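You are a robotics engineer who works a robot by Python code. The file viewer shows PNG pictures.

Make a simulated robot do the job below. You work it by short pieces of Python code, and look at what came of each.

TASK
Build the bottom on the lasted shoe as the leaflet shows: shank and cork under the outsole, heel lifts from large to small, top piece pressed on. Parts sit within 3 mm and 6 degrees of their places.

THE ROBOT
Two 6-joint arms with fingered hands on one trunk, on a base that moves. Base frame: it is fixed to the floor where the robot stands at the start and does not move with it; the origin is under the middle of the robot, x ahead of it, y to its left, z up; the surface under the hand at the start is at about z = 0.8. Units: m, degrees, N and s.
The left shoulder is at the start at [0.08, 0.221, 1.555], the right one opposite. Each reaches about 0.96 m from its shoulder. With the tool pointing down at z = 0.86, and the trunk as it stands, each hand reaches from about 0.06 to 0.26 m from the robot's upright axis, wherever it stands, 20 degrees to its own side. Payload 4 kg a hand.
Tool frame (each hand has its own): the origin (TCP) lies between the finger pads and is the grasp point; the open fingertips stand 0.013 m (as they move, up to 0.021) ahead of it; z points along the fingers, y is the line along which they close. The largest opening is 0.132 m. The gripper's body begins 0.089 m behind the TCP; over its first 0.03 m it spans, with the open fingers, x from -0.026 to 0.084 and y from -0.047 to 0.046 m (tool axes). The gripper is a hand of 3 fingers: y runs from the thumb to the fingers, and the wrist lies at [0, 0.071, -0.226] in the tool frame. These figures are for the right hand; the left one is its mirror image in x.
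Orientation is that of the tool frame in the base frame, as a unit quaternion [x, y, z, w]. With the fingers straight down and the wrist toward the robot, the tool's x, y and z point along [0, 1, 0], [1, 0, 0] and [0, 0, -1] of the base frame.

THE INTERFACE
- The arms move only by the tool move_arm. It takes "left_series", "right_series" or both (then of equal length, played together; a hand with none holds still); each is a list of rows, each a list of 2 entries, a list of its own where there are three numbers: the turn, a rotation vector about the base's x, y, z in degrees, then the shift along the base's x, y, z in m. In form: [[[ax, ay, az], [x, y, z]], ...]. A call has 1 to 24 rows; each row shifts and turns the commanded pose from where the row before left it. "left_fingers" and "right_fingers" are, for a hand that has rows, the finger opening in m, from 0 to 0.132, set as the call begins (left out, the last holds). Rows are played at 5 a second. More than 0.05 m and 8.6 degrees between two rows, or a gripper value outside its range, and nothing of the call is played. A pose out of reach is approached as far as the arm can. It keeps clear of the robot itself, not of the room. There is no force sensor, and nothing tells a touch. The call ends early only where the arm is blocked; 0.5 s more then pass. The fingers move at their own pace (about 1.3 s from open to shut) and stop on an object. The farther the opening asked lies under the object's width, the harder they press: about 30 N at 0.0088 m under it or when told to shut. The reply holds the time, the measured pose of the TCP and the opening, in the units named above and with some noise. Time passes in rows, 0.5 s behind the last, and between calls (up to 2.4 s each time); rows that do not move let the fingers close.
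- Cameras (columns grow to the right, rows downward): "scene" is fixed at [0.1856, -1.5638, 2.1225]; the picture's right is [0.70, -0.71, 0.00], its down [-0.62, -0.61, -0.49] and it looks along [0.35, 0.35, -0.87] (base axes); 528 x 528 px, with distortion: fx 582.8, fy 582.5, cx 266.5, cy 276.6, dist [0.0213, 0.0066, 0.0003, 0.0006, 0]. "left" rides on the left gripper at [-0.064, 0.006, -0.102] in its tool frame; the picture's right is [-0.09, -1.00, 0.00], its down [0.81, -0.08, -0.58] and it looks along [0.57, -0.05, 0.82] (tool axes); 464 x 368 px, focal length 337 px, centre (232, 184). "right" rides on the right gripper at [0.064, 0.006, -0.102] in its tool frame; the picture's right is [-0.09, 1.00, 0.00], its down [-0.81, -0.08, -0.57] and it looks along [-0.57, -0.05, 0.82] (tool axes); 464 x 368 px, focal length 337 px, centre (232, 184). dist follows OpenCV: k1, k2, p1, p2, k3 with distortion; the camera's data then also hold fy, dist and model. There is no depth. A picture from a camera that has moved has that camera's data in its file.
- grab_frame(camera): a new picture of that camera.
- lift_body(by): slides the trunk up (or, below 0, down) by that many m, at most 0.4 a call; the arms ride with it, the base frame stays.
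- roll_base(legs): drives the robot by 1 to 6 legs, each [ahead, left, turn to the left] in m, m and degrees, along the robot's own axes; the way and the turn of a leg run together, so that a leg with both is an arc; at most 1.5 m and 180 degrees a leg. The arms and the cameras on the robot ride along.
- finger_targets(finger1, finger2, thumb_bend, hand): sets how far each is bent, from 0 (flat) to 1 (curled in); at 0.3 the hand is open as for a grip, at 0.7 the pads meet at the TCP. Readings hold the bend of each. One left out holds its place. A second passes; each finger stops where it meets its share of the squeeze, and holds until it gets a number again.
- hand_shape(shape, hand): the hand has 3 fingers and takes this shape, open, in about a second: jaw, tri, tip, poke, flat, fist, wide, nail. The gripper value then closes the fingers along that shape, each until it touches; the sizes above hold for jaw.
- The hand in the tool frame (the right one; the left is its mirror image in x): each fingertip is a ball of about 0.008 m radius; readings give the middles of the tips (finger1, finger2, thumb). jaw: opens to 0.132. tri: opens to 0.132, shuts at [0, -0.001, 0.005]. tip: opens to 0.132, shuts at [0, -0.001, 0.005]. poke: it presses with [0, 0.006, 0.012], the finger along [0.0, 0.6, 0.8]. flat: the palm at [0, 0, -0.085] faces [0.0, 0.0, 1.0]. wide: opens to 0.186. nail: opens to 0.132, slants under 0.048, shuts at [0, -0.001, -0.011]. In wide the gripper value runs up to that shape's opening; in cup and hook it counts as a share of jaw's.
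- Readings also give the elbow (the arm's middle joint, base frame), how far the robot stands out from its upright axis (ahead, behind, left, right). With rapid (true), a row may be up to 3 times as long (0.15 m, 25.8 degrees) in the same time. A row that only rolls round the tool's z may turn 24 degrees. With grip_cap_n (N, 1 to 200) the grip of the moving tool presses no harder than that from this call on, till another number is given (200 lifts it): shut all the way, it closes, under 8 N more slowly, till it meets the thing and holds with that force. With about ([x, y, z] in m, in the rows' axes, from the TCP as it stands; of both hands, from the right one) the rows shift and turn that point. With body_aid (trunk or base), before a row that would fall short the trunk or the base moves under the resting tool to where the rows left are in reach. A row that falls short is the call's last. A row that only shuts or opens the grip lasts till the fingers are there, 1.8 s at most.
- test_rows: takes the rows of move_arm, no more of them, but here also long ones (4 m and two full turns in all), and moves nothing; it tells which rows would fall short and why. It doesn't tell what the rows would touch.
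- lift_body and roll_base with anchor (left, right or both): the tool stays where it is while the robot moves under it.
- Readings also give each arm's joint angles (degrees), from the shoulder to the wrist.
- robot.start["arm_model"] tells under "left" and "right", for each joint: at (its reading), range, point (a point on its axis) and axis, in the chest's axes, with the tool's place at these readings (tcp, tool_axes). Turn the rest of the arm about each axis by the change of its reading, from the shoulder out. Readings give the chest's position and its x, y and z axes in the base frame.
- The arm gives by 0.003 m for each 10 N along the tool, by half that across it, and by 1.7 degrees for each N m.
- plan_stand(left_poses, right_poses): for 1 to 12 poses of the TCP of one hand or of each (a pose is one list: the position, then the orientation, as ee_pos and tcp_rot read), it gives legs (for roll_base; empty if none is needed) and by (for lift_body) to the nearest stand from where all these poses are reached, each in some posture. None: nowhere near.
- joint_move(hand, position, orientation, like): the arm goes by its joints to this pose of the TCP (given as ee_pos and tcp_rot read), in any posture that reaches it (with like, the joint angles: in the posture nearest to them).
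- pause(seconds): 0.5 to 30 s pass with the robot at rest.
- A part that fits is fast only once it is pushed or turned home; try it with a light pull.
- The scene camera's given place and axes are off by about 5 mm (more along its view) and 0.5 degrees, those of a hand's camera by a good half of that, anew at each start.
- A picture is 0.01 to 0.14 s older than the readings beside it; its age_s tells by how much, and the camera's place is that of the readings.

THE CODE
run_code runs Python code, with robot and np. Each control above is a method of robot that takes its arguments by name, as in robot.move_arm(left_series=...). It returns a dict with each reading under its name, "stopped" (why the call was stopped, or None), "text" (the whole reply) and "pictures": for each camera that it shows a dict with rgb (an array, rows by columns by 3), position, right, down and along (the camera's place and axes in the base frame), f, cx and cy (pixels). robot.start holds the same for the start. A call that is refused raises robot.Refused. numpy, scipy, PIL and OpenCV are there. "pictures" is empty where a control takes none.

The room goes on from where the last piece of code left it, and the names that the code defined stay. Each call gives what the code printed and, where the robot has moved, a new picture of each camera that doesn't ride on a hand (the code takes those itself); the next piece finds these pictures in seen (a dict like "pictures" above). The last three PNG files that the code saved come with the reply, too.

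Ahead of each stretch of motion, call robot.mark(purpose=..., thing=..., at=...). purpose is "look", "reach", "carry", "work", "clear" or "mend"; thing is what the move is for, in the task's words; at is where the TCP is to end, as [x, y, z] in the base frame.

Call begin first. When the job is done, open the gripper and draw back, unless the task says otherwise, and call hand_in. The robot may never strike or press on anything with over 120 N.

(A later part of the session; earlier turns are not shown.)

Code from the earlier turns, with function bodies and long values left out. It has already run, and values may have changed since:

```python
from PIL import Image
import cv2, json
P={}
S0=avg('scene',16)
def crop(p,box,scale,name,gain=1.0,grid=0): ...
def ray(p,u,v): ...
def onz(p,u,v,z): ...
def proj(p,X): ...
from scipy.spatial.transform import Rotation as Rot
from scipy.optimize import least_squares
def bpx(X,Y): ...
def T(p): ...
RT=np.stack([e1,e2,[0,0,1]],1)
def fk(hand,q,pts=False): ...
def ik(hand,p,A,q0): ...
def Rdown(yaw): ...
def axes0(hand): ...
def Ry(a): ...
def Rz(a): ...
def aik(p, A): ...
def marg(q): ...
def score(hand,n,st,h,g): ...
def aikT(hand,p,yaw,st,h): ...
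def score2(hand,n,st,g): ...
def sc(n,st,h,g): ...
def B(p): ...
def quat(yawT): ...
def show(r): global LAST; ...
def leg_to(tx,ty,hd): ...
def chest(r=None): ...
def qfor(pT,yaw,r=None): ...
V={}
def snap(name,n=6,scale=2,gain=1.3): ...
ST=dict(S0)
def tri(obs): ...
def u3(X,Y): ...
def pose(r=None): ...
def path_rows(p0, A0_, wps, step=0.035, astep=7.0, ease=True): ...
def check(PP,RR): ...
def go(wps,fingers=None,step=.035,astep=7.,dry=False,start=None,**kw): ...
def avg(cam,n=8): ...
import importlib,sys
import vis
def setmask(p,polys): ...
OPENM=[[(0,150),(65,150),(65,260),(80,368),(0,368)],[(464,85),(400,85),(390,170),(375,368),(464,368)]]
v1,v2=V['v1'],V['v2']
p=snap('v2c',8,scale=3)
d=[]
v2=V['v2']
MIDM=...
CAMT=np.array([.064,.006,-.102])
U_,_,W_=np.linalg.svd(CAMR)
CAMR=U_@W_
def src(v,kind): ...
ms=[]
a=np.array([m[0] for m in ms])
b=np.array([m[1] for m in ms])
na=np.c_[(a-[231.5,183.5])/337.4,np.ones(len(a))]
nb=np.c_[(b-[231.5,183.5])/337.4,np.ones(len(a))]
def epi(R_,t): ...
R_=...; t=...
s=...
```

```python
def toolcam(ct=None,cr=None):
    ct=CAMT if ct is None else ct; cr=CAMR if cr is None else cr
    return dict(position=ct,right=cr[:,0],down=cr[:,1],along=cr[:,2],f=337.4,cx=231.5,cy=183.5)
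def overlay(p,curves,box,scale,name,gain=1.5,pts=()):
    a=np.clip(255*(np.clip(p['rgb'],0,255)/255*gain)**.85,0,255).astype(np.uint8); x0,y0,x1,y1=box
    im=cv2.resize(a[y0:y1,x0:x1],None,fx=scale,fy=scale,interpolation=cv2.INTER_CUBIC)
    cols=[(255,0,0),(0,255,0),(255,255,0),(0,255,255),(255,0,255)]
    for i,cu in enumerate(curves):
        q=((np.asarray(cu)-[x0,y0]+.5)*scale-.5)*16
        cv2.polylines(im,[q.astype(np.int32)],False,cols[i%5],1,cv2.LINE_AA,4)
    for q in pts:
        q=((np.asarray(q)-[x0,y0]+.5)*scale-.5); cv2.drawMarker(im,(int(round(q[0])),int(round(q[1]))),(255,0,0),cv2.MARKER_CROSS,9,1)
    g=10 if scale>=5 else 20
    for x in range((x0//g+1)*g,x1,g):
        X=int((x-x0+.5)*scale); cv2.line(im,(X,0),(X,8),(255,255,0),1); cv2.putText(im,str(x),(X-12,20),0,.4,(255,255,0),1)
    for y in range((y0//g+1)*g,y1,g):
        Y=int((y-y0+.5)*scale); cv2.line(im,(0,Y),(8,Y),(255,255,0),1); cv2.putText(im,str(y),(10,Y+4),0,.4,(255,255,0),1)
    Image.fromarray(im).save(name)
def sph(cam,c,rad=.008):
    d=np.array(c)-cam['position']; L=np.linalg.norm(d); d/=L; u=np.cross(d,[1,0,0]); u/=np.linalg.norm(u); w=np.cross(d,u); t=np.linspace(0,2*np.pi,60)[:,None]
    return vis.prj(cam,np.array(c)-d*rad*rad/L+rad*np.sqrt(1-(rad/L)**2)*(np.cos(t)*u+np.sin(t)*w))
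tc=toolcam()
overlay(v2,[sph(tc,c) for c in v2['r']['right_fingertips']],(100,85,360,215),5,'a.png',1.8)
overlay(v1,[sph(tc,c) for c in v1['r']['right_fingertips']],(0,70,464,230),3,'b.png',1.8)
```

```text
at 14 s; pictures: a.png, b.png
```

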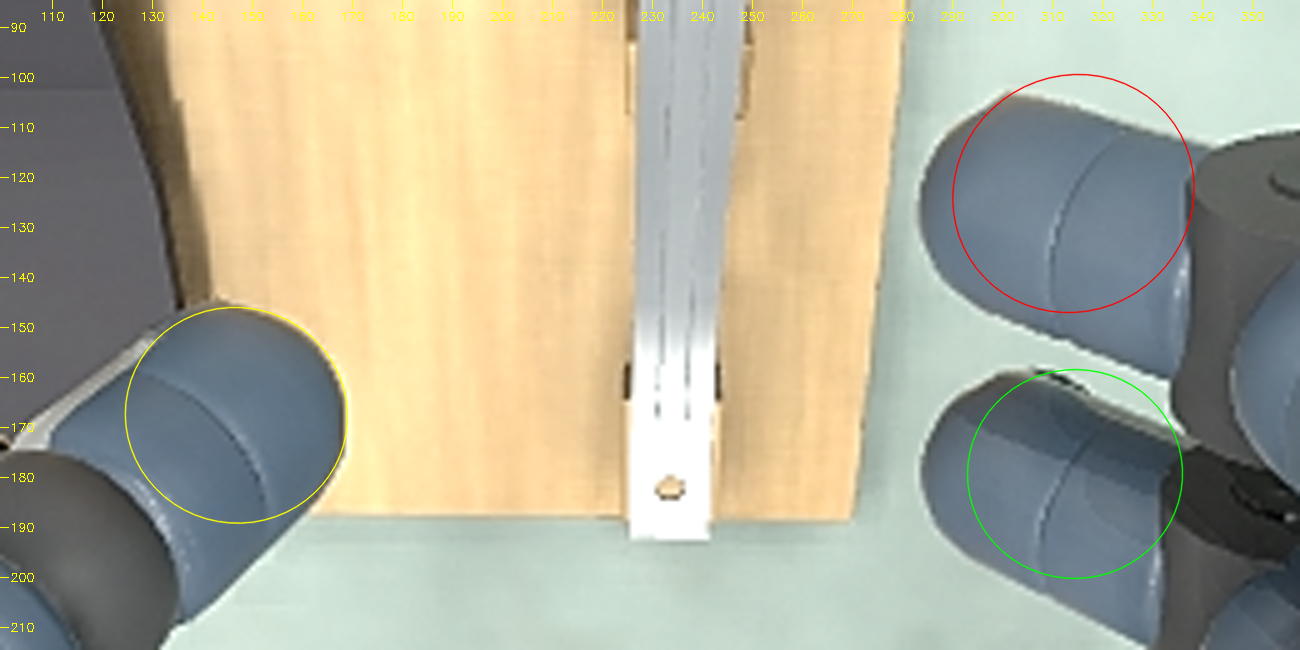

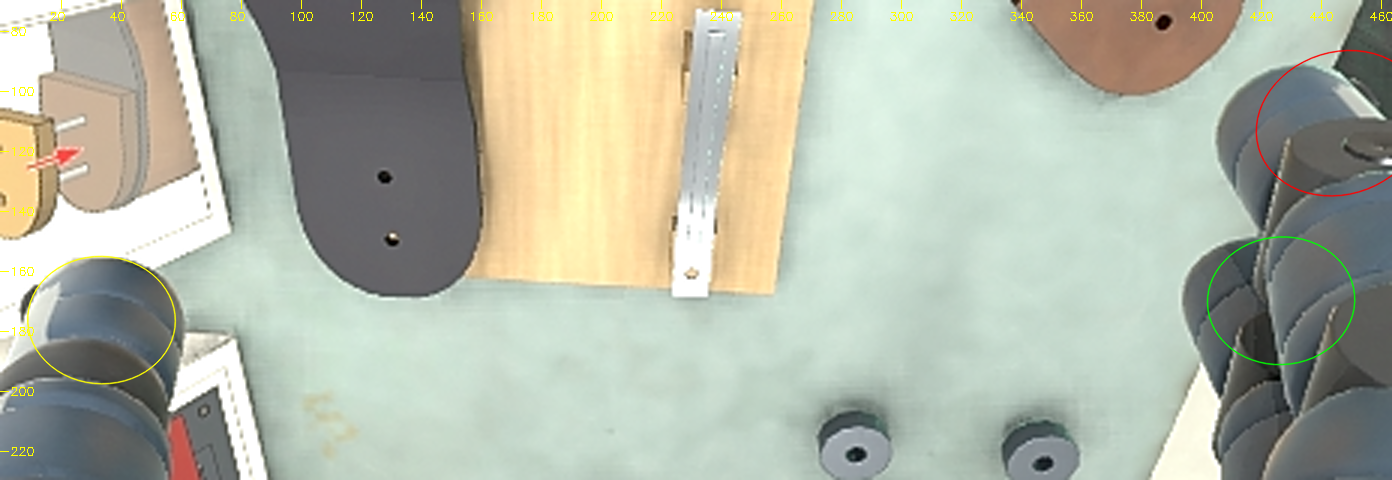

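```python
open('ba.py','w').write('''
import numpy as np, cv2
from scipy.spatial.transform import Rotation as Rot
import scipy.sparse as sp
from scipy.sparse.linalg import spsolve
def E(w): return Rot.from_rotvec(w).as_matrix()
def camproj(pos,R,X,K):
    Y=(X-pos)@R; x=Y[:,0]/Y[:,2]; y=Y[:,1]/Y[:,2]; r2=x*x+y*y
    k1,k2,p1,p2=K['d']; s=1+k1*r2+k2*r2*r2
    x,y=x*s+2*p1*x*y+p2*(r2+2*x*x), y*s+p1*(r2+2*y*y)+2*p2*x*y
    return np.stack([K['f']*x+K['cx'],K['fy']*y+K['cy']],1)
class BA:
    # views: name -> dict(P,A (tool prior), sp, sr, scene flag); obs: (view, point, uv, sigma)
    def __init__(s,ct,cr):
        s.ct,s.cr=ct,cr; s.views={}; s.X={}; s.obs={}; s.m=np.zeros(8); s.d={}; s.extra=[]; s.msig=np.r_[[.002]*3,[np.radians(.3)]*3,.002,.002]
    def mount(s,m=None):
        m=s.m if m is None else m
        return s.ct+m[:3],s.cr@E(m[3:6])
    def tool(s,n,d=None):
        v=s.views[n]; d=s.d.get(n,np.zeros(6)) if d is None else d
        return v['P']+d[:3],E(d[3:])@v['A']
    def cam(s,n,d=None,m=None):
        m=s.m if m is None else m
        P,A=s.tool(n,d); v=s.views[n]
        if 'K' in v: return P,A,v['K']
        ct,cr=s.mount(m); f=337.4*(1+m[6])
        return P+A@ct,A@cr,dict(f=f,fy=f,cx=231.5,cy=183.5,d=(m[7],0,0,0))
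    def pic(s,n,p):
        pos,R,K=s.cam(n); p.update(position=pos,right=R[:,0],down=R[:,1],along=R[:,2],f=K['f'],cx=K['cx'],cy=K['cy']); return p
    def solve(s,it=12,verbose=True,cov=()):
        vn=list(s.views); cnt={}
        for (v,p) in s.obs: cnt[p]=cnt.get(p,0)+1
        pn=[p for p in cnt if cnt[p]>=2]; vi={n:8+6*i for i,n in enumerate(vn)}; o0=8+6*len(vn); pi={n:o0+3*i for i,n in enumerate(pn)}; N=o0+3*len(pn)
        by={n:[] for n in vn}
        for (v,p),(uv,sg) in s.obs.items():
            if p in pi: by[v].append((p,uv,sg))
        for n in vn: s.d.setdefault(n,np.zeros(6))
        for k in range(it):
            I=[];J=[];W=[];R=[];row=0; s.res={}
            def add(r,blocks):
                nonlocal row
                for c,M in blocks:
                    c=np.broadcast_to(np.asarray(c).reshape(-1,1),(len(r),1))
                    I.append(np.repeat(row+np.arange(len(r)),M.shape[1])); J.append((c+np.arange(M.shape[1])).ravel()); W.append(M.ravel())
                R.append(r); row+=len(r)
            add(s.m/s.msig,[(0,np.diag(1/s.msig))])
            for n in vn:
                sg=s.views[n]['sig']; add(s.d[n]/sg,[(vi[n],np.diag(1/sg))])
                if not by[n]: continue
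                X=np.array([s.X[o[0]] for o in by[n]]); uv=np.array([o[1] for o in by[n]]); sg=np.array([o[2] for o in by[n]])
                def f(d,m,X):
                    pos,Rr,K=s.cam(n,d,m); return camproj(pos,Rr,X,K)
                u=f(s.d[n],s.m,X); e=np.linalg.norm(u-uv,axis=1)/sg
                for o,x in zip(by[n],u-uv): s.res[(n,o[0])]=x
                c2=(25. if k<2 else 4.)
                w=np.repeat(1/sg/np.sqrt(1+e*e/c2),2)[:,None]; h=1e-6
                Jd=np.stack([(f(s.d[n]+h*x,s.m,X)-u).ravel()/h for x in np.eye(6)],1)
                Jm=np.stack([(f(s.d[n],s.m+h*x,X)-u).ravel()/h for x in np.eye(8)],1)
                Jx=np.stack([(f(s.d[n],s.m,X+h*x)-u).ravel()/h for x in np.eye(3)],1)
                add((u-uv).ravel()*w[:,0],[(vi[n],Jd*w),(0,Jm*w),(np.repeat([pi[o[0]] for o in by[n]],2),Jx*w)])
            for names,fun in s.extra:
                if all(q in pi for q in names):
                    Xs=[s.X[q] for q in names]; r=np.atleast_1d(fun(*Xs)); bl=[]
                    for j,q in enumerate(names):
                        bl.append((pi[q],np.stack([(np.atleast_1d(fun(*[X+(1e-6*x if i==j else 0) for i,X in enumerate(Xs)]))-r)/1e-6 for x in np.eye(3)],1)))
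                    add(r,bl)
            Jm=sp.csr_matrix((np.concatenate(W),(np.concatenate(I),np.concatenate(J))),shape=(row,N)); r=np.concatenate(R)
            H=(Jm.T@Jm).tocsc(); lam=np.r_[np.zeros(o0),np.full(N-o0,1/.03**2)]
            H=H+sp.diags(lam); dx=-spsolve(H,Jm.T@r)
            s.m=s.m+dx[:8]
            for n in vn: s.d[n]=s.d[n]+dx[vi[n]:vi[n]+6]
            for p in pn: s.X[p]=s.X[p]+dx[pi[p]:pi[p]+3]
            if k>2 and abs(dx[:o0]).max()<2e-6: break
        s.H,s.pi,s.vi=H,pi,vi
        if verbose:
            print('mount mm',(s.m[:3]*1e3).round(2),'deg',np.degrees(s.m[3:6]).round(2),'f,k',s.m[6:].round(4),'pts',len(pn))
            for n in (vn if verbose is True else verbose):
                e=[np.linalg.norm(s.res[(n,o[0])]) for o in by[n]]
                print(' ',n,len(e),'med',np.round(np.median(e),2) if e else None,(s.d[n][:3]*1e3).round(2),np.degrees(s.d[n][3:]).round(2))
    def sd(s,p):
        Bm=np.zeros((s.H.shape[0],3)); i=s.pi[p]; Bm[i:i+3]=np.eye(3)
        return np.sqrt(np.diag(spsolve(s.H,Bm)[i:i+3]))*1e3
''')
import ba; importlib.reload(ba)
def orth(M): U_,_,W_=np.linalg.svd(M); return U_@W_
BA=ba.BA(CAMT,CAMR)
BA.views['S']=dict(P=ST['position'].copy(),A=orth(vis.Rc(ST)),sig=np.r_[[.006]*3,[np.radians(.5)]*3],K=dict(f=582.8,fy=582.5,cx=266.5,cy=276.6,d=tuple(S0['dist'][:4])))
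def addview(n):
    v=V[n]; P_,A_=pose(v['r']); v.setdefault('raw',(v['position'].copy(),orth(vis.Rc(v))))
    Ac=v['raw'][1]@CAMR.T; Pc=v['raw'][0]-Ac@CAMT; v['tc']=(Pc,Ac)
    BA.views[n]=dict(P=(P_+Pc)/2,A=orth(A_+Ac),sig=np.r_[[.0009]*3,[np.radians(.15)]*3]); BA.pic(n,v)
v0=dict(P['right']); v0['rgb']=v0['rgb'].astype(float); v0['r']=robot.start
for k in ('position','right','down','along'): v0[k]=np.array(v0[k])@RT
V['v0']=v0; setmask(v0,OPENM)
for n in ('v0','v1','v2'): addview(n)
V['S']=ST
def blob(p,uv,r=4,sign=-1):
    g=p['rgb'].mean(2); u,v=uv
    for _ in range(4):
        y,x=np.mgrid[int(round(v))-int(r)-2:int(round(v))+int(r)+3,int(round(u))-int(r)-2:int(round(u))+int(r)+3]; a=g[y.clip(0,g.shape[0]-1),x.clip(0,g.shape[1]-1)]*sign; d=np.hypot(x-u,y-v)
        bg=np.median(a[(d>r)&(d<r+1.5)]); w=np.clip((a-bg)/(a[d<=r].max()-bg)-.2,0,.6)*(d<=r)
        u,v=(w*x).sum()/w.sum(),(w*y).sum()/w.sum()
    return np.array([u,v])
def addpt(name,obs,z0=.82):
    for n,(uv,sg) in obs.items(): BA.obs[(n,name)]=(np.array(uv,float),sg)
    if name not in BA.X:
        n=list(obs)[-1]; BA.X[name]=onz(V[n],*obs[n][0],z0)
def b5(X,Y): return (X/5-.5,Y/5-.5)
def u2(X,Y): return (X/2-.5,Y/2-.5)
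H={'brown1':dict(S=(bpx(205,697),2),v1=(u3(1163,232),4.5),v2=(u3(1349,180),6)),
'brown2':dict(S=(bpx(255,667),2),v1=(u3(1121,181),4.5),v2=(u3(1291,108),6)),
'sole2':dict(v1=(u3(385,387),4),v2=(u3(280,442),5)),
'nut1':dict(S=(b5(900,1448),2.2),v1=(u3(857,664),4.5),v2=(u3(924,762),5.5)),
'nut2':dict(S=(b5(837,1584),2.2),v1=(u3(1043,673),4.5)),
'red6':dict(S=(b5(827,1089),2.6),v0=(u2(622,683),5.5),v1=(u3(427,854),5),v2=(u3(399,1000),6)),
'red5':dict(S=(b5(741,1064),2.6),v0=(u2(584,640),6),v1=(u3(435,919),5),v2=(u3(416,1070),6)),
'red3':dict(S=(b5(658,1042),3),v0=(u2(542,592),8),v1=(u3(442,976),5.5)),
'red1':dict(S=(b5(538,1007),2.6),v0=(u2(469,509),7),v1=(u3(452,1051),4)),
'mhole':dict(S=(b5(535,1437),3.2),v1=(u3(907,933),6),v2=(u3(995,1066),7))}
for k,o in H.items(): addpt(k,{n:(blob(V[n],uv,r),.3) for n,(uv,r) in o.items()})
addpt('sole2',dict(S=(blob(ST,bpx(263,140),1.6,1),.5)))
addpt('boardA',dict(S=(bpx(47,395),.7),v1=(u3(775,503),.5),v2=(u3(812,567),.5)))
addpt('shankF',dict(S=(bpx(338,351),.7),v1=(u3(718.5,221),.5),v2=(u3(718.5,186),.5)))
addpt('shankR',dict(S=(bpx(82,323),.7),v1=(u3(690.5,506),.5),v2=(u3(701.5,577),.5)))
addpt('shankH',dict(v1=(u3(691,483),.3),v2=(u3(702,547.5),.3)))
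for i,(x,y) in enumerate(ms): addpt(f'a{i}',dict(v1=(x,.3),v2=(y,.3)))
BA.solve()
for k in list(H)+['boardA','shankF','shankR','shankH']: print(k,BA.X[k],BA.sd(k).round(1),{n:BA.res[(n,k)].round(1).tolist() for n in BA.views if (n,k) in BA.res})
```

```text
mount mm [ 1.78  0.52 -0.43] deg [0.09 0.06 0.02] f,k [-0.0004  0.    ] pts 46
  S 13 med 0.09 [ 0.21  4.47 -3.99] [0.16 0.22 0.53]
  v0 4 med 0.07 [ 0.07  0.14 -0.12] [ 0.04 -0.01  0.06]
  v1 46 med 0.1 [-0.5   0.14  0.12] [-0.    0.04 -0.  ]
  v2 43 med 0.1 [ 0.42 -0.38  0.09] [ 0.03 -0.01 -0.06]
brown1 [ 0.0009 -1.2276  0.8063] [1.6 1.8 2.5] {'S': [0.0, 0.0], 'v1': [-0.0, 0.1], 'v2': [0.0, -0.1]}
brown2 [ 0.02   -1.2424  0.8064] [1.6 1.8 2.6] {'S': [-0.0, -0.0], 'v1': [-0.0, 0.0], 'v2': [-0.0, -0.0]}
sole2 [ 0.2516 -1.162   0.8234] [1.5 2.  3.3] {'S': [-0.3, -0.0], 'v1': [0.1, 0.1], 'v2': [-0.1, -0.1]}
nut1 [ 0.0704 -1.0424  0.8132] [1.  1.7 2.5] {'S': [-0.0, -0.1], 'v1': [0.0, 0.0], 'v2': [0.0, -0.1]}
nut2 [-0.01   -1.0423  0.8124] [1.1 1.8 2.6] {'S': [-0.0, -0.0], 'v1': [0.0, -0.0]}
red6 [ 0.2543 -0.9231  0.8268] [0.9 1.4 2.7] {'S': [0.1, 0.0], 'v0': [0.0, -0.0], 'v1': [-0.0, -0.0], 'v2': [0.1, 0.1]}
red5 [ 0.2541 -0.873   0.827 ] [0.9 1.4 2.7] {'S': [0.0, 0.2], 'v0': [0.1, -0.0], 'v1': [0.0, 0.1], 'v2': [0.0, 0.0]}
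red3 [ 0.2538 -0.824   0.8273] [0.9 1.3 2.8] {'S': [0.0, -0.0], 'v0': [-0.0, -0.0], 'v1': [-0.0, 0.0]}
red1 [ 0.2533 -0.7513  0.8279] [1.1 1.3 2.9] {'S': [-0.0, -0.1], 'v0': [-0.1, 0.0], 'v1': [-0.1, -0.1]}
mhole [ 0.0141 -0.8673  0.8199] [1.  1.8 2.7] {'S': [0.1, 0.2], 'v1': [-0.0, 0.1], 'v2': [-0.0, -0.0]}
boardA [ 0.1131 -1.1135  0.8037] [1.2 2.3 3.4] {'S': [-0.1, -0.4], 'v1': [-0.1, 0.2], 'v2': [0.1, -0.2]}
shankF [ 0.147  -1.2345  0.8525] [1.3 1.9 4.1] {'S': [-0.0, 0.0], 'v1': [0.1, 0.1], 'v2': [-0.1, -0.0]}
shankR [ 0.1459 -1.1174  0.8152] [1.1 2.5 3.6] {'S': [-0.3, -0.6], 'v1': [-0.0, 0.1], 'v2': [0.1, -0.1]}
shankH [ 0.1462 -1.1271  0.8147] [1.1 4.4 6.5] {'v1': [0.2, 0.1], 'v2': [-0.1, -0.0]}
at 14 s; pictures: none, as the robot has not moved
```

```python
def sync():
    for n in BA.views: BA.pic(n,V[n])
sync()
# shank edges in v2: blue-minus-red crossing
from scipy import ndimage as ndi
def cross(prof,x,lo,hi):
    t=(prof-lo)/(hi-lo); i=np.where((t[:-1]<.5)&(t[1:]>=.5))[0]
    return None if len(i)==0 else x[i[0]]+(.5-t[i[0]])/(t[i[0]+1]-t[i[0]])*(x[1]-x[0])
bl=v2['rgb'][:,:,2]
out=[]
for v in range(66,186,6):
    row=bl[v-2:v+3].mean(0); x=np.arange(464.)
    c=int(239-(v-62)*5.5/130); w=int(11.5-(v-62)*4/130)
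    l=cross(row[c-w-4:c],x[c-w-4:c],row[c-w-5:c-w-2].mean(),row[c-w+2:c-w+4].mean()); r_=cross(row[c+w+4:c:-1],x[c+w+4:c:-1],row[c+w+3:c+w+6].mean(),row[c+w-3:c+w-1].mean())
    if l and r_:
        X=v2['position']+vis.rays(v2,[(l+r_)/2,v])*.0128*337.4/(r_-l); print(v,round(r_-l,2),X)
for n,(X,Y,z) in dict(bolt1=(667,868,.81),bolt2=(929,949,.81),tan_h1=(540,712,.807),tan_h2=(540,767,.807),tan_c2=(606,803,.807),blk_c1=(932,398,.806),blk_c2=(1009,340,.806),blk_r=(897,292,.806),
  cork1=(502,435,.82),cork2=(652,470,.82),sole_h1=(213,129,.823),sole_h2=(263,140,.823),sole_toe=(716,205,.855),plA=(632,888,.808),plB=(945,990,.808),boardB=(641,570,.804),boardC=(748,243,.804)).items():
    print(n,onz(ST,*bpx(X,Y),z))
for z in (.88,.9,.92,.94,.96):
    print(z,[onz(ST,*bpx(X,Y),z)[:2] for X,Y in ((672,705),(736,690),(742,643),(800,714),(1108,755),(1368,810))])
print('orange',onz(ST,457.1,271.1,.807),onz(ST,466.8,272,.807))
```

```text
66 22.68 [ 0.1467 -1.2315  0.8505]
72 22.01 [ 0.1466 -1.227   0.8466]
78 21.71 [ 0.1465 -1.2233  0.8459]
84 21.07 [ 0.1465 -1.2184  0.842 ]
90 20.54 [ 0.1464 -1.2135  0.8388]
96 21.75 [ 0.1474 -1.2147  0.8523]
102 19.32 [ 0.146  -1.2024  0.8304]
108 18.57 [ 0.1459 -1.1956  0.8241]
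114 20.55 [ 0.1472 -1.2013  0.8475]
120 19.54 [ 0.1471 -1.1937  0.8396]
126 19.13 [ 0.147  -1.1884  0.8375]
132 18.39 [ 0.1469 -1.1811  0.8316]
138 17.02 [ 0.1462 -1.1689  0.817 ]
144 16.93 [ 0.1462 -1.1645  0.8183]
150 16.37 [ 0.1462 -1.1565  0.8133]
156 16.12 [ 0.1461 -1.1506  0.8125]
162 16.15 [ 0.1461 -1.147   0.8157]
168 15.84 [ 0.1461 -1.1403  0.814 ]
174 16.01 [ 0.1463 -1.1379  0.8192]
180 15.97 [ 0.1463 -1.1336  0.8214]
bolt1 [-0.0103 -1.4266  0.81  ]
bolt2 [-0.0093 -1.5328  0.81  ]
tan_h1 [ 0.0385 -1.3586  0.807 ]
tan_h2 [ 0.0157 -1.3658  0.807 ]
tan_c2 [ 0.0094 -1.3955  0.807 ]
blk_c1 [ 0.2313 -1.4729  0.806 ]
blk_c2 [ 0.2696 -1.4971  0.806 ]
blk_r [ 0.2773 -1.4455  0.806 ]
cork1 [ 0.1481 -1.3068  0.82  ]
cork2 [ 0.1525 -1.3711  0.82  ]
sole_h1 [ 0.2508 -1.1399  0.823 ]
sole_h2 [ 0.2525 -1.1627  0.823 ]
sole_toe [ 0.2644 -1.3635  0.855 ]
plA [-0.022  -1.4158  0.808 ]
plB [-0.0227 -1.5429  0.808 ]
boardB [ 0.1144 -1.3788  0.804 ]
boardC [ 0.2817 -1.3774  0.804 ]
0.88 [array([ 0.0267, -1.4126]), array([ 0.0406, -1.4341]), array([ 0.0604, -1.4308]), array([ 0.0389, -1.46  ]), array([ 0.0604, -1.5752]), array([ 0.0702, -1.6725])]
0.9 [array([ 0.0179, -1.4137]), array([ 0.0316, -1.4348]), array([ 0.0511, -1.4317]), array([ 0.0299, -1.4604]), array([ 0.051 , -1.5737]), array([ 0.0607, -1.6695])]
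0.92 [array([ 0.0091, -1.4148]), array([ 0.0226, -1.4356]), array([ 0.0417, -1.4325]), array([ 0.0209, -1.4607]), array([ 0.0417, -1.5722]), array([ 0.0511, -1.6664])]
0.94 [array([ 0.0003, -1.4159]), array([ 0.0135, -1.4364]), array([ 0.0324, -1.4333]), array([ 0.0119, -1.4611]), array([ 0.0323, -1.5707]), array([ 0.0416, -1.6633])]
0.96 [array([-0.0086, -1.4171]), array([ 0.0045, -1.4372]), array([ 0.023 , -1.4342]), array([ 0.0029, -1.4614]), array([ 0.023 , -1.5692]), array([ 0.0321, -1.6603])]
orange [ 0.3538 -1.6996  0.807 ] [ 0.3591 -1.7236  0.807 ]
at 14 s; pictures: none, as the robot has not moved
```

```python
def ortho(p,o,du,dv,nu,nv,sceneflag=False):
    g=np.mgrid[0:nv,0:nu]; X=np.array(o)+g[1][...,None]*np.array(du)+g[0][...,None]*np.array(dv)
    uv=proj(p,X.reshape(-1,3)).reshape(nv,nu,2).astype(np.float32)
    return cv2.remap(p['rgb'].astype(np.float32),uv[...,0],uv[...,1],cv2.INTER_CUBIC)
im=ortho(ST,(.1465,-1.10,.90),(0,-.000125,0),(0,0,-.000125),1200,1000)
im=np.clip(im*1.8,0,255).astype(np.uint8)
for z in np.arange(.79,.9,.01): y=int((.9-z)/.000125); cv2.line(im,(0,y),(30,y),(255,255,0)); cv2.putText(im,f'{z:.2f}',(32,y+4),0,.4,(255,255,0))
for y_ in np.arange(-1.11,-1.25,-.01): x=int((-1.10-y_)/.000125); cv2.line(im,(x,0),(x,20),(255,255,0)); cv2.putText(im,f'{y_:.2f}',(x-20,34),0,.4,(255,255,0))
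Image.fromarray(im).save('a.png')
imf=ortho(ST,(.1465,-1.10,.90),(0,-.001,0),(0,0,-.0005),150,250)
w=np.clip(imf[...,2]/imf[...,0]-.72,0,.25)
for i in range(20,134,6):
    ww=w[40:220,i-2:i+3].mean(1); print(round(-1.10-i*.001,3),round(.88-.0005*(ww*np.arange(180)).sum()/ww.sum(),4),round(ww.sum()*2,1))
overlay(v2,[],(205,50,270,200),8,'b.png',1.2)
```

```text
-1.12 0.8426 69.1
-1.126 0.8435 43.6
-1.132 0.8248 27.1
-1.138 0.8146 25.8
-1.144 0.8149 25.4
-1.15 0.8156 24.9
-1.156 0.817 24.2
-1.162 0.818 22.5
-1.168 0.8196 20.9
-1.174 0.822 19.9
-1.18 0.8248 19.0
-1.186 0.8275 18.7
-1.192 0.8308 18.1
-1.198 0.8344 16.9
-1.204 0.838 16.3
-1.21 0.841 16.8
-1.216 0.8441 17.7
-1.222 0.847 18.0
-1.228 0.8493 18.4
at 14 s; pictures: a.png, b.png
```

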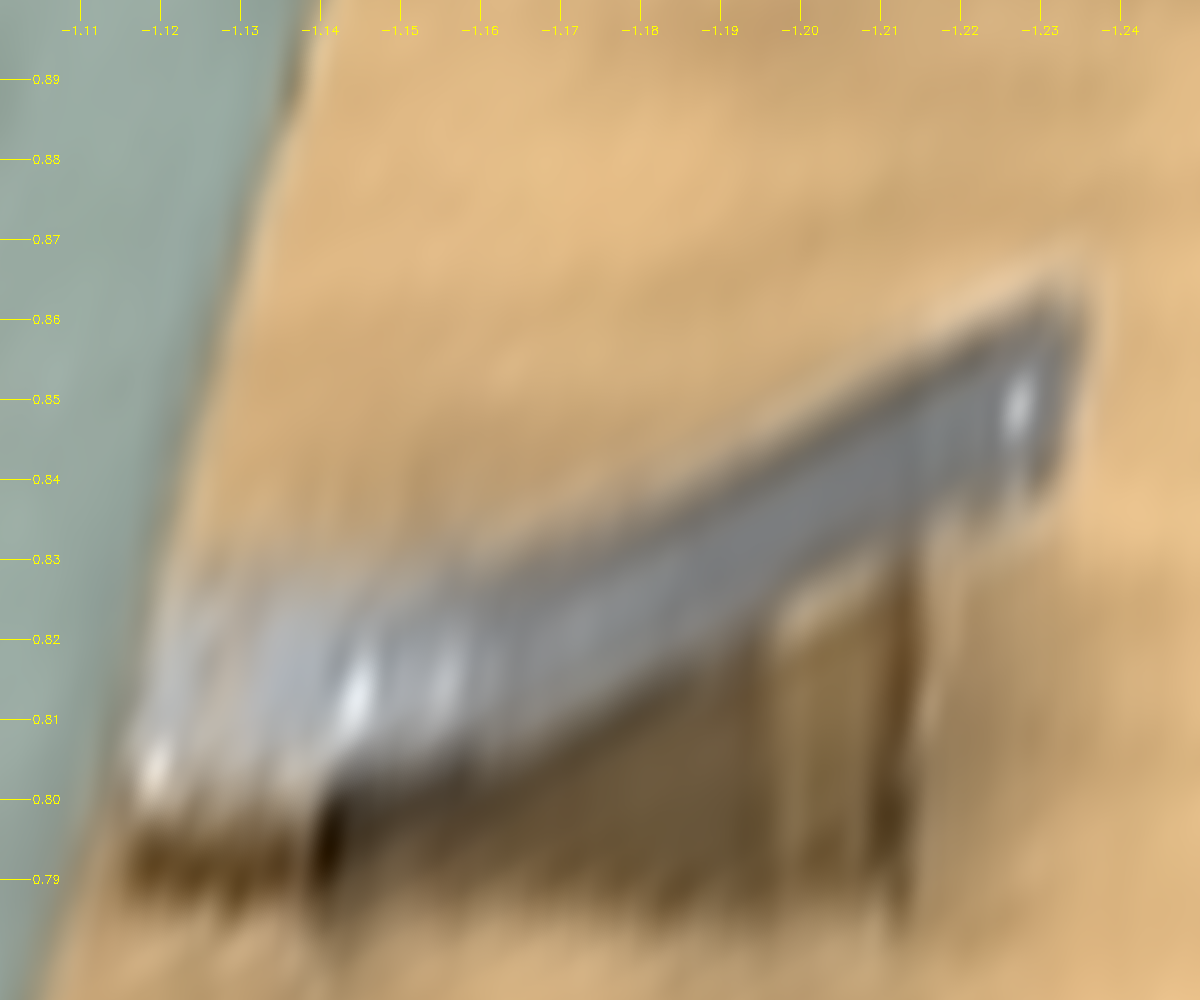

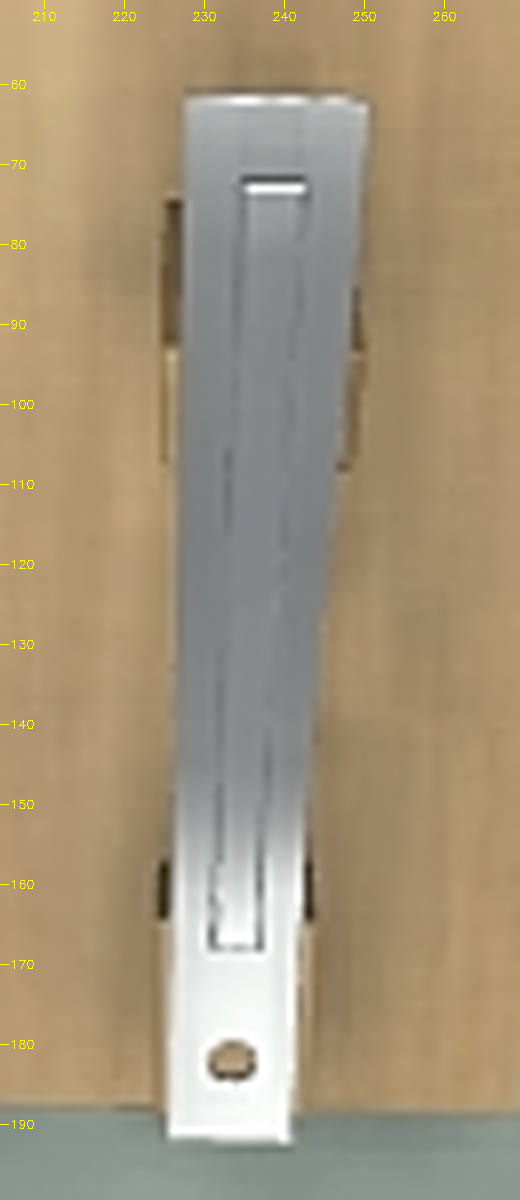

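```python
def Rt(yaw,tilt):
    # tilt>0: tool x (camera side) rises
    return Rdown(yaw)@Ry(np.radians(tilt))
print(Rt(180,15))
def qT(p,A,st,h):
    Rh=Rz(-np.radians(st[2])); return aik(Rh@(np.array(p)-[st[0],st[1],h])-[.004,0,0],Rh@A)
jobs={'shank0':[((.1465,-1.16,.822),Rt(180.5,0)),((.021,-1.494,.985),Rt(180,0))],'shank8':[((.1465,-1.16,.822),Rt(180.5,8)),((.021,-1.494,.985),Rt(180,8))],
'cork':[((.15,-1.335,.825),Rt(180,0)),((.025,-1.615,.97),Rt(180,0)),((.025,-1.615,1.01),Rt(180,0))],
'sole0':[((.2515,-1.21,.84),Rt(181,0)),((.021,-1.51,1.0),Rt(180,0))],'sole15':[((.2515,-1.21,.84),Rt(181,15)),((.021,-1.51,1.0),Rt(180,15))],
'brown':[((.013,-1.237,.812),Rt(232,0)),((.021,-1.452,1.0),Rt(180,0))],'tan':[((.027,-1.362,.812),Rt(17,0)),((.027,-1.362,.9),Rt(17,0)),((.021,-1.452,1.0),Rt(90,0))]}
for st in [(-.4,-.958,25),(-.4,-.89,25),(-.4,-.84,25),(-.4,-.8,20)]:
    for h in (1.555,1.5):
        print(st,h,{k:[int(marg(qT(p,A,st,h)))*(1) for p,A in v] for k,v in jobs.items()})
```

```text
[[-0.     -1.     -0.    ]
 [-0.9659  0.     -0.2588]
 [ 0.2588  0.     -0.9659]]
(-0.4, -0.958, 25) 1.555 {'shank0': [4, 18], 'shank8': [-6, 20], 'cork': [43, 12, 12], 'sole0': [13, 17], 'sole15': [-7, 21], 'brown': [37, 21], 'tan': [17, 3, 36]}
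(-0.4, -0.958, 25) 1.5 {'shank0': [2, 18], 'shank8': [-7, 20], 'cork': [36, 12, 12], 'sole0': [10, 17], 'sole15': [-3, 21], 'brown': [30, 21], 'tan': [8, -4, 31]}
(-0.4, -0.89, 25) 1.555 {'shank0': [23, 14], 'shank8': [12, 16], 'cork': [39, 10, 10], 'sole0': [27, 14], 'sole15': [9, 16], 'brown': [31, 16], 'tan': [23, 8, 29]}
(-0.4, -0.89, 25) 1.5 {'shank0': [18, 14], 'shank8': [11, 16], 'cork': [40, 10, 10], 'sole0': [21, 14], 'sole15': [10, 16], 'brown': [24, 16], 'tan': [13, 1, 27]}
(-0.4, -0.84, 25) 1.555 {'shank0': [34, 12], 'shank8': [26, 13], 'cork': [29, -99, 6], 'sole0': [31, 12], 'sole15': [21, 14], 'brown': [27, 14], 'tan': [18, 13, 26]}
(-0.4, -0.84, 25) 1.5 {'shank0': [28, 12], 'shank8': [23, 13], 'cork': [35, 9, 9], 'sole0': [29, 12], 'sole15': [19, 14], 'brown': [20, 14], 'tan': [18, 5, 24]}
(-0.4, -0.8, 20) 1.555 {'shank0': [38, 18], 'shank8': [31, 19], 'cork': [18, -99, -99], 'sole0': [23, 17], 'sole15': [26, 19], 'brown': [29, 19], 'tan': [-1, 15, 28]}
(-0.4, -0.8, 20) 1.5 {'shank0': [32, 18], 'shank8': [27, 19], 'cork': [37, -99, 0], 'sole0': [33, 17], 'sole15': [23, 19], 'brown': [20, 19], 'tan': [21, 7, 25]}
at 14 s; pictures: none, as the robot has not moved
```

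```python
robot.mark(purpose='reach',thing='shank',at=B((.1465,-1.162,.822)).tolist())
r=robot.roll_base(legs=[leg_to(-.40,-.887,25.1)]); show(r)
r=robot.pause(seconds=.5); show(r)
p=snap('v3',8,scale=3); setmask(p,MIDM); addview('v3')
```

```text
t 16.1 stopped None | base T [-0.3973 -0.8894] 25.0 | tcp T [ 0.1518 -1.1517  0.942 ] yaw 187.03 z [-0.0028  0.0005 -1.    ] | w 0.0451 | q [43.4, -8.1, 0.0, 102.8, 18.7, -59.0, 150.0] chest 1.5555
t 16.6 stopped None | base T [-0.3973 -0.8894] 25.0 | tcp T [ 0.1528 -1.1499  0.9422] yaw 187.03 z [-0.0033 -0.0023 -1.    ] | w 0.0451 | q [43.3, -8.1, 0.0, 102.8, 18.7, -59.0, 150.0] chest 1.5558
at 17 s; pictures: scene, v3.png
```

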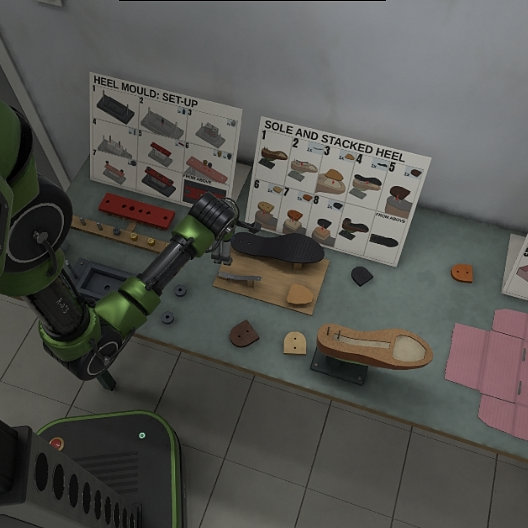

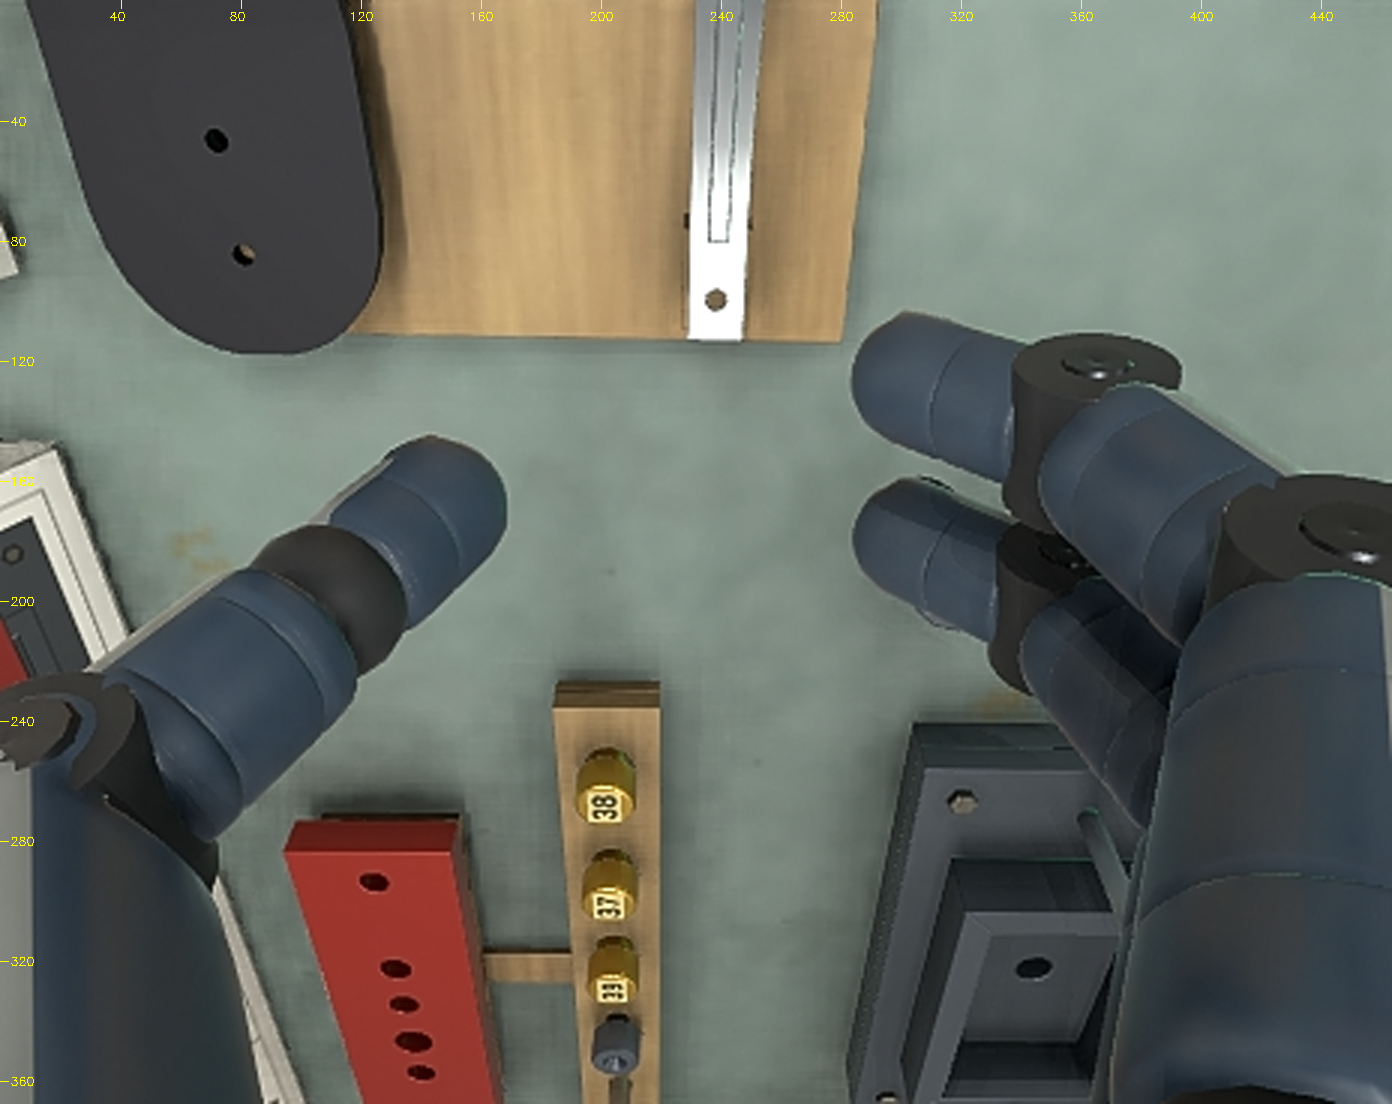

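```python
BA.views['v1']['sig']=np.r_[[.0018]*3,[np.radians(.25)]*3]
ANCH={}; NID=[0]
def inmask(p,uv,b=7):
    u,v=int(round(uv[0])),int(round(uv[1]))
    return b<=u<464-b and b<=v<368-b and p['mask'][v-b:v+b+1,u-b:u+b+1].all()
def track(n,others,zr=(.79,.99),thr=.93,rad=3.,nc=200,new=True,verb=True):
    p=V[n]; k=0
    seenby={}
    for (v,q) in BA.obs: seenby.setdefault(q,[]).append(v)
    for q,vs in seenby.items():
        if n in vs or q[0] not in 'at' or not q[1:].isdigit(): continue
        c=[v for v in vs if v in others]
        if not c or len(vs)<2: continue
        X=BA.X[q]
        if (X-p['position'])@p['along']<.03 or not inmask(p,vis.prj(p,X)): continue
        a=min(c,key=lambda v:np.linalg.norm(V[v]['position']-p['position']))
        m=vis.match(V[a],p,BA.obs[(a,q)][0],X[2]+np.arange(-.003,.0031,.001),rad=rad)
        if m and m[1]>thr and m[3]>.08: BA.obs[(n,q)]=(m[0],.25); k+=1
    have=np.array([o[0] for (v,q),o in BA.obs.items() if v==n]+[[-9,-9]]); j=0
    for uv in (vis.corners(p,nc,.0003,8) if new else []):
        if np.linalg.norm(have-uv,axis=1).min()<6: continue
        o={}; zs=np.arange(zr[0],min(zr[1],p['position'][2]-.06),.001); z=None
        for a in others:
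            m=vis.match(p,V[a],uv,zs,rad=rad)
            if m and m[1]>thr and m[3]>.08:
                o[a]=(m[0],.25)
                if z is None: z=m[2]
        if o:
            o[n]=(uv,.25); NID[0]+=1; addpt(f't{NID[0]}',o,z); j+=1
    if verb: print(n,'old',k,'new',j)
def prune(th=.9):
    bad=[k for k,e in BA.res.items() if k[1][0] in 'at' and k[1][1:].isdigit() and np.linalg.norm(e)>th]
    for k in bad: del BA.obs[k]
    return len(bad)
v3=V['v3']
track('v3',['v2','v1'],(.79,.87))
for k,uv,r_ in (('sole2',(216,140),6),('red6',(374,882),7),('red5',(395,968),7),('red3',(413,1042),8),('mhole',(1033,968),8)): addpt(k,dict(v3=(blob(v3,u3(*uv),r_),.3)))
addpt('shankH',dict(v3=(blob(v3,u3(716,300),5),.2),v2=(blob(v2,u3(702,547),4),.2)))
addpt('shankR',dict(v3=(u3(715,339.5),.5))); addpt('boardA',dict(v3=(u3(842,341),.5)))
BA.solve(verbose=False); print(prune()); BA.solve(); sync()
for k in ['brown1','brown2','sole2','boardA','shankF','shankR','shankH']: print(k,BA.X[k],BA.sd(k).round(1))
print(BA.tool('v3'))
overlay(v3,[],(210,0,270,125),9,'b.png',1.0)
```

```text
v3 old 17 new 73
10
mount mm [ 1.96  0.52 -0.42] deg [0.17 0.02 0.01] f,k [-0.0003 -0.0001] pts 114
  S 13 med 0.09 [ 0.06  4.39 -3.92] [0.11 0.22 0.58]
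  v0 4 med 0.06 [ 0.08  0.15 -0.15] [ 0.05 -0.01  0.06]
  v1 103 med 0.15 [-1.13  0.13 -0.51] [ 0.06  0.07 -0.01]
  v2 84 med 0.11 [ 0.03 -0.31 -0.15] [-0.    0.01 -0.03]
  v3 91 med 0.11 [0.17 0.02 0.52] [-0.01 -0.01 -0.03]
brown1 [ 0.0007 -1.2282  0.806 ] [1.6 1.7 2.3]
brown2 [ 0.0198 -1.2429  0.8061] [1.6 1.7 2.3]
sole2 [ 0.2511 -1.1628  0.8236] [1.3 1.5 2.1]
boardA [ 0.1128 -1.1135  0.8024] [1.1 1.7 2.6]
shankF [ 0.1467 -1.235   0.8523] [1.4 1.8 4. ]
shankR [ 0.1457 -1.1184  0.8153] [1.1 1.7 2.6]
shankH [ 0.1459 -1.1285  0.8159] [1.1 1.5 2.1]
(array([ 0.1524, -1.1497,  0.9421]), array([[ 0.1212, -0.9926, -0.0021],
       [-0.9926, -0.1212, -0.0025],
       [ 0.0022,  0.0024, -1.    ]]))
at 17 s; pictures: b.png
```

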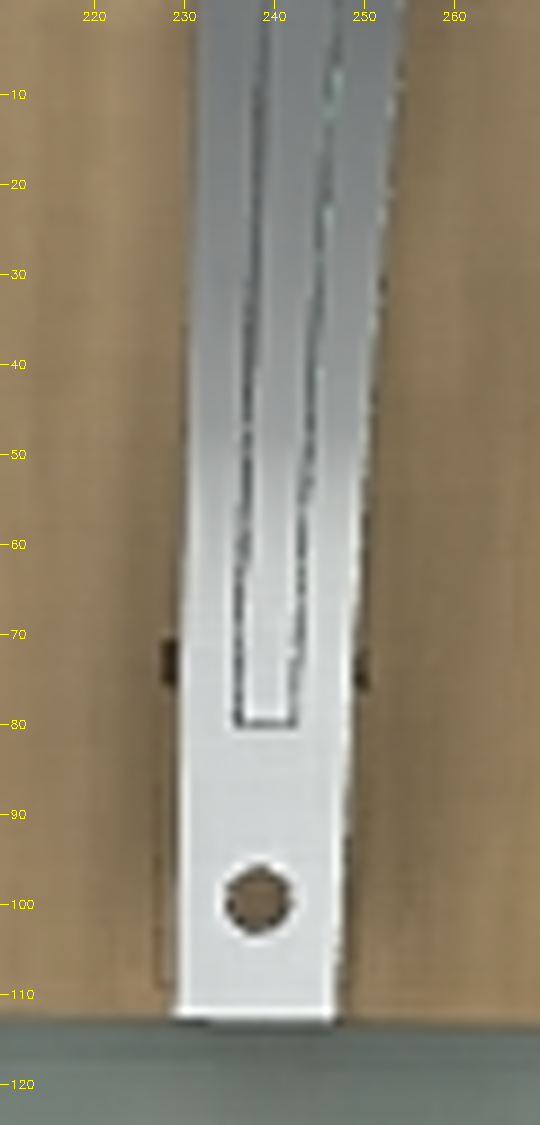

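```python
def now(n): return BA.tool(n)
r=go([((.146,-1.163,.846),Rt(180.6,11))],fingers=.032,start=now('v3'),step=.03)
r=robot.pause(seconds=.5); show(r); print(r['right_fingertips'])
p=snap('v4',8,scale=3); addview('v4')
```

```text
5 rows; margins [22, 21, 19, 16, 11, 9]
t 18.2 stopped None | base T [-0.3973 -0.8894] 25.0 | tcp T [ 0.1466 -1.1635  0.8475] yaw 180.87 z [ 0.0035 -0.1912 -0.9815] | w 0.0318 | q [37.2, -8.0, 0.0, 85.7, 0.3, -36.4, 162.7] chest 1.5558
t 18.7 stopped None | base T [-0.3973 -0.8894] 25.0 | tcp T [ 0.1464 -1.1634  0.8475] yaw 180.71 z [ 0.0033 -0.1913 -0.9815] | w 0.0318 | q [37.2, -8.0, 0.0, 85.7, 0.3, -36.3, 162.7] chest 1.5558
[[0.0122, 0.0251, 0.0061], [-0.0121, 0.025, 0.0063], [-0.0001, -0.0251, 0.0036]]
at 19 s; pictures: scene, v4.png
```

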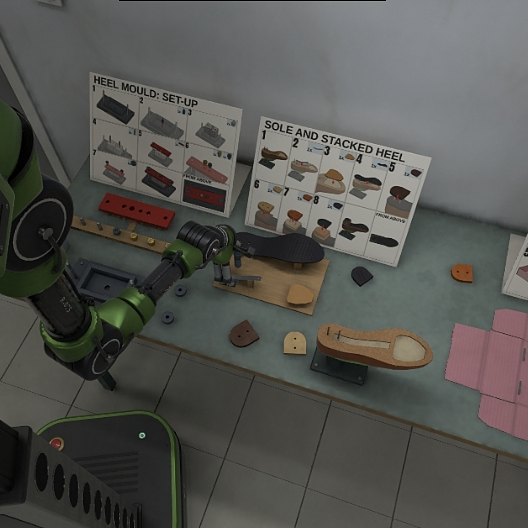

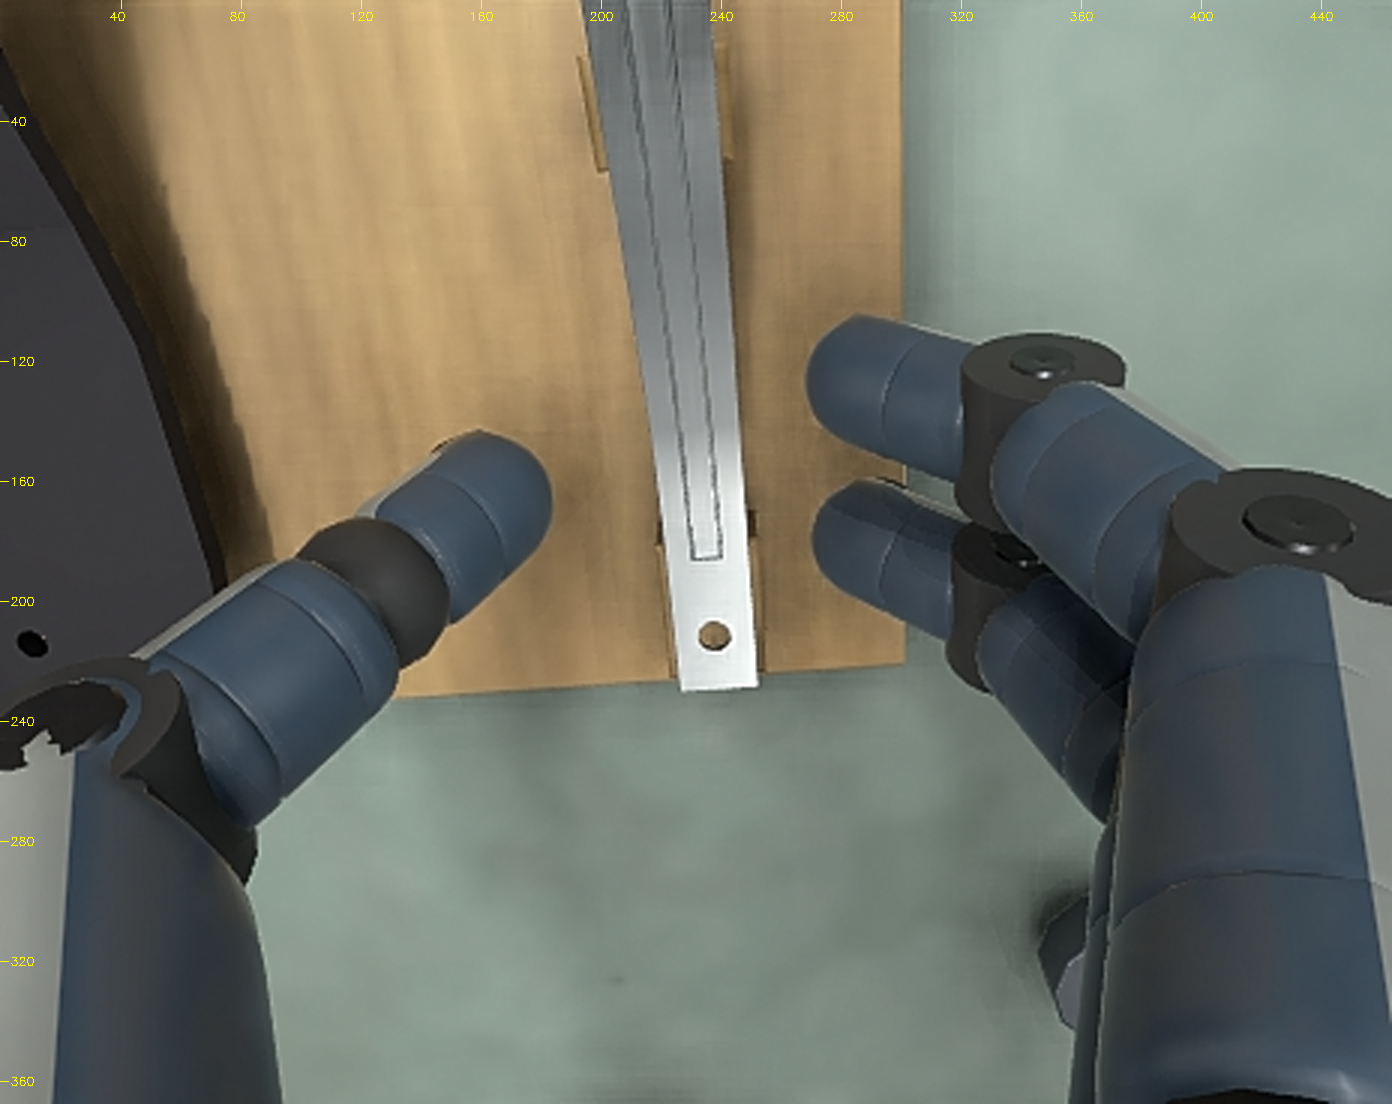

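```python
v4=V['v4']
NARM=[[(0,215),(135,140),(187,138),(187,185),(90,290),(100,368),(0,368)],[(464,150),(380,105),(264,98),(264,198),(360,280),(350,368),(464,368)]]
setmask(v4,NARM)
addpt('shankH',dict(v4=(blob(v4,u3(714,635),7),.2))); addpt('shankR',dict(v4=(u3(719.5,688.5),.5))); addpt('boardA',dict(v4=(u3(904,662),.5))); addpt('sole2',dict(v4=(blob(v4,u3(32,643),7),.3)))
track('v4',['v3','v2'],(.795,.86),thr=.9)
BA.solve(verbose=False); print(prune()); BA.solve(); sync()
for k in ['sole2','boardA','shankF','shankR','shankH']: print(k,BA.X[k],BA.sd(k).round(1))
Pn,An=now('v4'); print(Pn,An)
def edge(p,uv0,uv1,ch=lambda a:a[...,2],n=60):
    # steepest step of channel ch along the segment
    t=np.linspace(0,1,n)[:,None]; U=np.array(uv0)*(1-t)+np.array(uv1)*t
    g=ndi.gaussian_filter(ch(p['rgb']),.6); a=vis.samp(g,U,3); d=np.abs(np.gradient(a)); w=np.clip(d-.6*d.max(),0,None)
    i=d.argmax(); w[np.abs(np.arange(n)-i)*np.linalg.norm(U[1]-U[0])>2]=0
    return (U*w[:,None]).sum(0)/w.sum()
ws=[]
for v in (215,200,160,140,120,100,80,64,10):
    c=np.interp(v,[10,120,215],[215.5,229,238]); w=np.interp(v,[10,120,215],[21.5,16.3,13.2])
    l=edge(v4,(c-w-4,v),(c-w+4,v)); r_=edge(v4,(c+w+4,v),(c+w-4,v))
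    if v==215: W=(r_[0]-l[0])/v4['f']*((BA.X['shankH']-v4['position'])@v4['along']+.0006); print('W',W)
    X=v4['position']+vis.rays(v4,(l+r_)/2)*W*v4['f']/(r_[0]-l[0]); print(v,X,(X-Pn)@An)
print('block',onz(v4,*u3(752,510),.8035),onz(v4,*u3(752,540),.8135))
tc=toolcam(*BA.mount())
overlay(v4,[sph(tc,c) for c in v4['r']['right_fingertips']],(100,85,360,235),5,'a.png',1.5)
```

```text
v4 old 4 new 45
9
mount mm [ 1.8   0.24 -0.72] deg [0.2  0.08 0.06] f,k [-0.0005 -0.0004] pts 152
  S 13 med 0.1 [ 0.84  4.94 -4.26] [0.07 0.22 0.61]
  v0 4 med 0.06 [ 0.02  0.17 -0.16] [ 0.05 -0.01  0.05]
  v1 103 med 0.16 [-1.1   0.15 -0.45] [0.03 0.04 0.02]
  v2 117 med 0.12 [-0.04 -0.41 -0.02] [-0.05 -0.03  0.01]
  v3 99 med 0.1 [ 0.05 -0.17  0.58] [-0.05 -0.04  0.  ]
  v4 45 med 0.14 [ 0.23  0.27 -0.19] [ 0.11  0.08 -0.09]
sole2 [ 0.2509 -1.1631  0.8242] [1.2 1.3 1.8]
boardA [ 0.1129 -1.1138  0.8028] [1.  1.6 2.4]
shankF [ 0.1466 -1.2352  0.8527] [1.3 1.6 3.9]
shankR [ 0.1456 -1.1189  0.8161] [1.  1.5 2.3]
shankH [ 0.1458 -1.1288  0.8164] [1.  1.3 1.8]
[ 0.1462 -1.1622  0.8459] [[ 0.0107 -0.9999  0.0024]
 [-0.9818 -0.0109 -0.1896]
 [ 0.1896 -0.0004 -0.9819]]
W 0.012903541822493524
215 [ 0.1457 -1.127   0.8165] [-0.04    0.0001  0.0222]
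200 [ 0.1458 -1.1339  0.8141] [-0.0337  0.      0.0259]
160 [ 0.146  -1.1557  0.8174] [-0.0117  0.0001  0.0268]
140 [ 0.1461 -1.1648  0.8168] [-0.0029  0.0001  0.0291]
120 [ 0.1461 -1.1746  0.8205] [0.0074 0.0002 0.0273]
100 [ 0.1461 -1.1836  0.8249] [0.0171 0.0003 0.0247]
80 [ 0.1462 -1.1916  0.8279] [0.0255 0.0003 0.0232]
64 [ 0.1463 -1.1977  0.8332] [0.0325 0.0003 0.0192]
10 [ 0.1461 -1.214   0.8463] [0.051  0.0006 0.0094]
block [ 0.1384 -1.145   0.8035] [ 0.1388 -1.144   0.8135]
at 19 s; pictures: a.png
```

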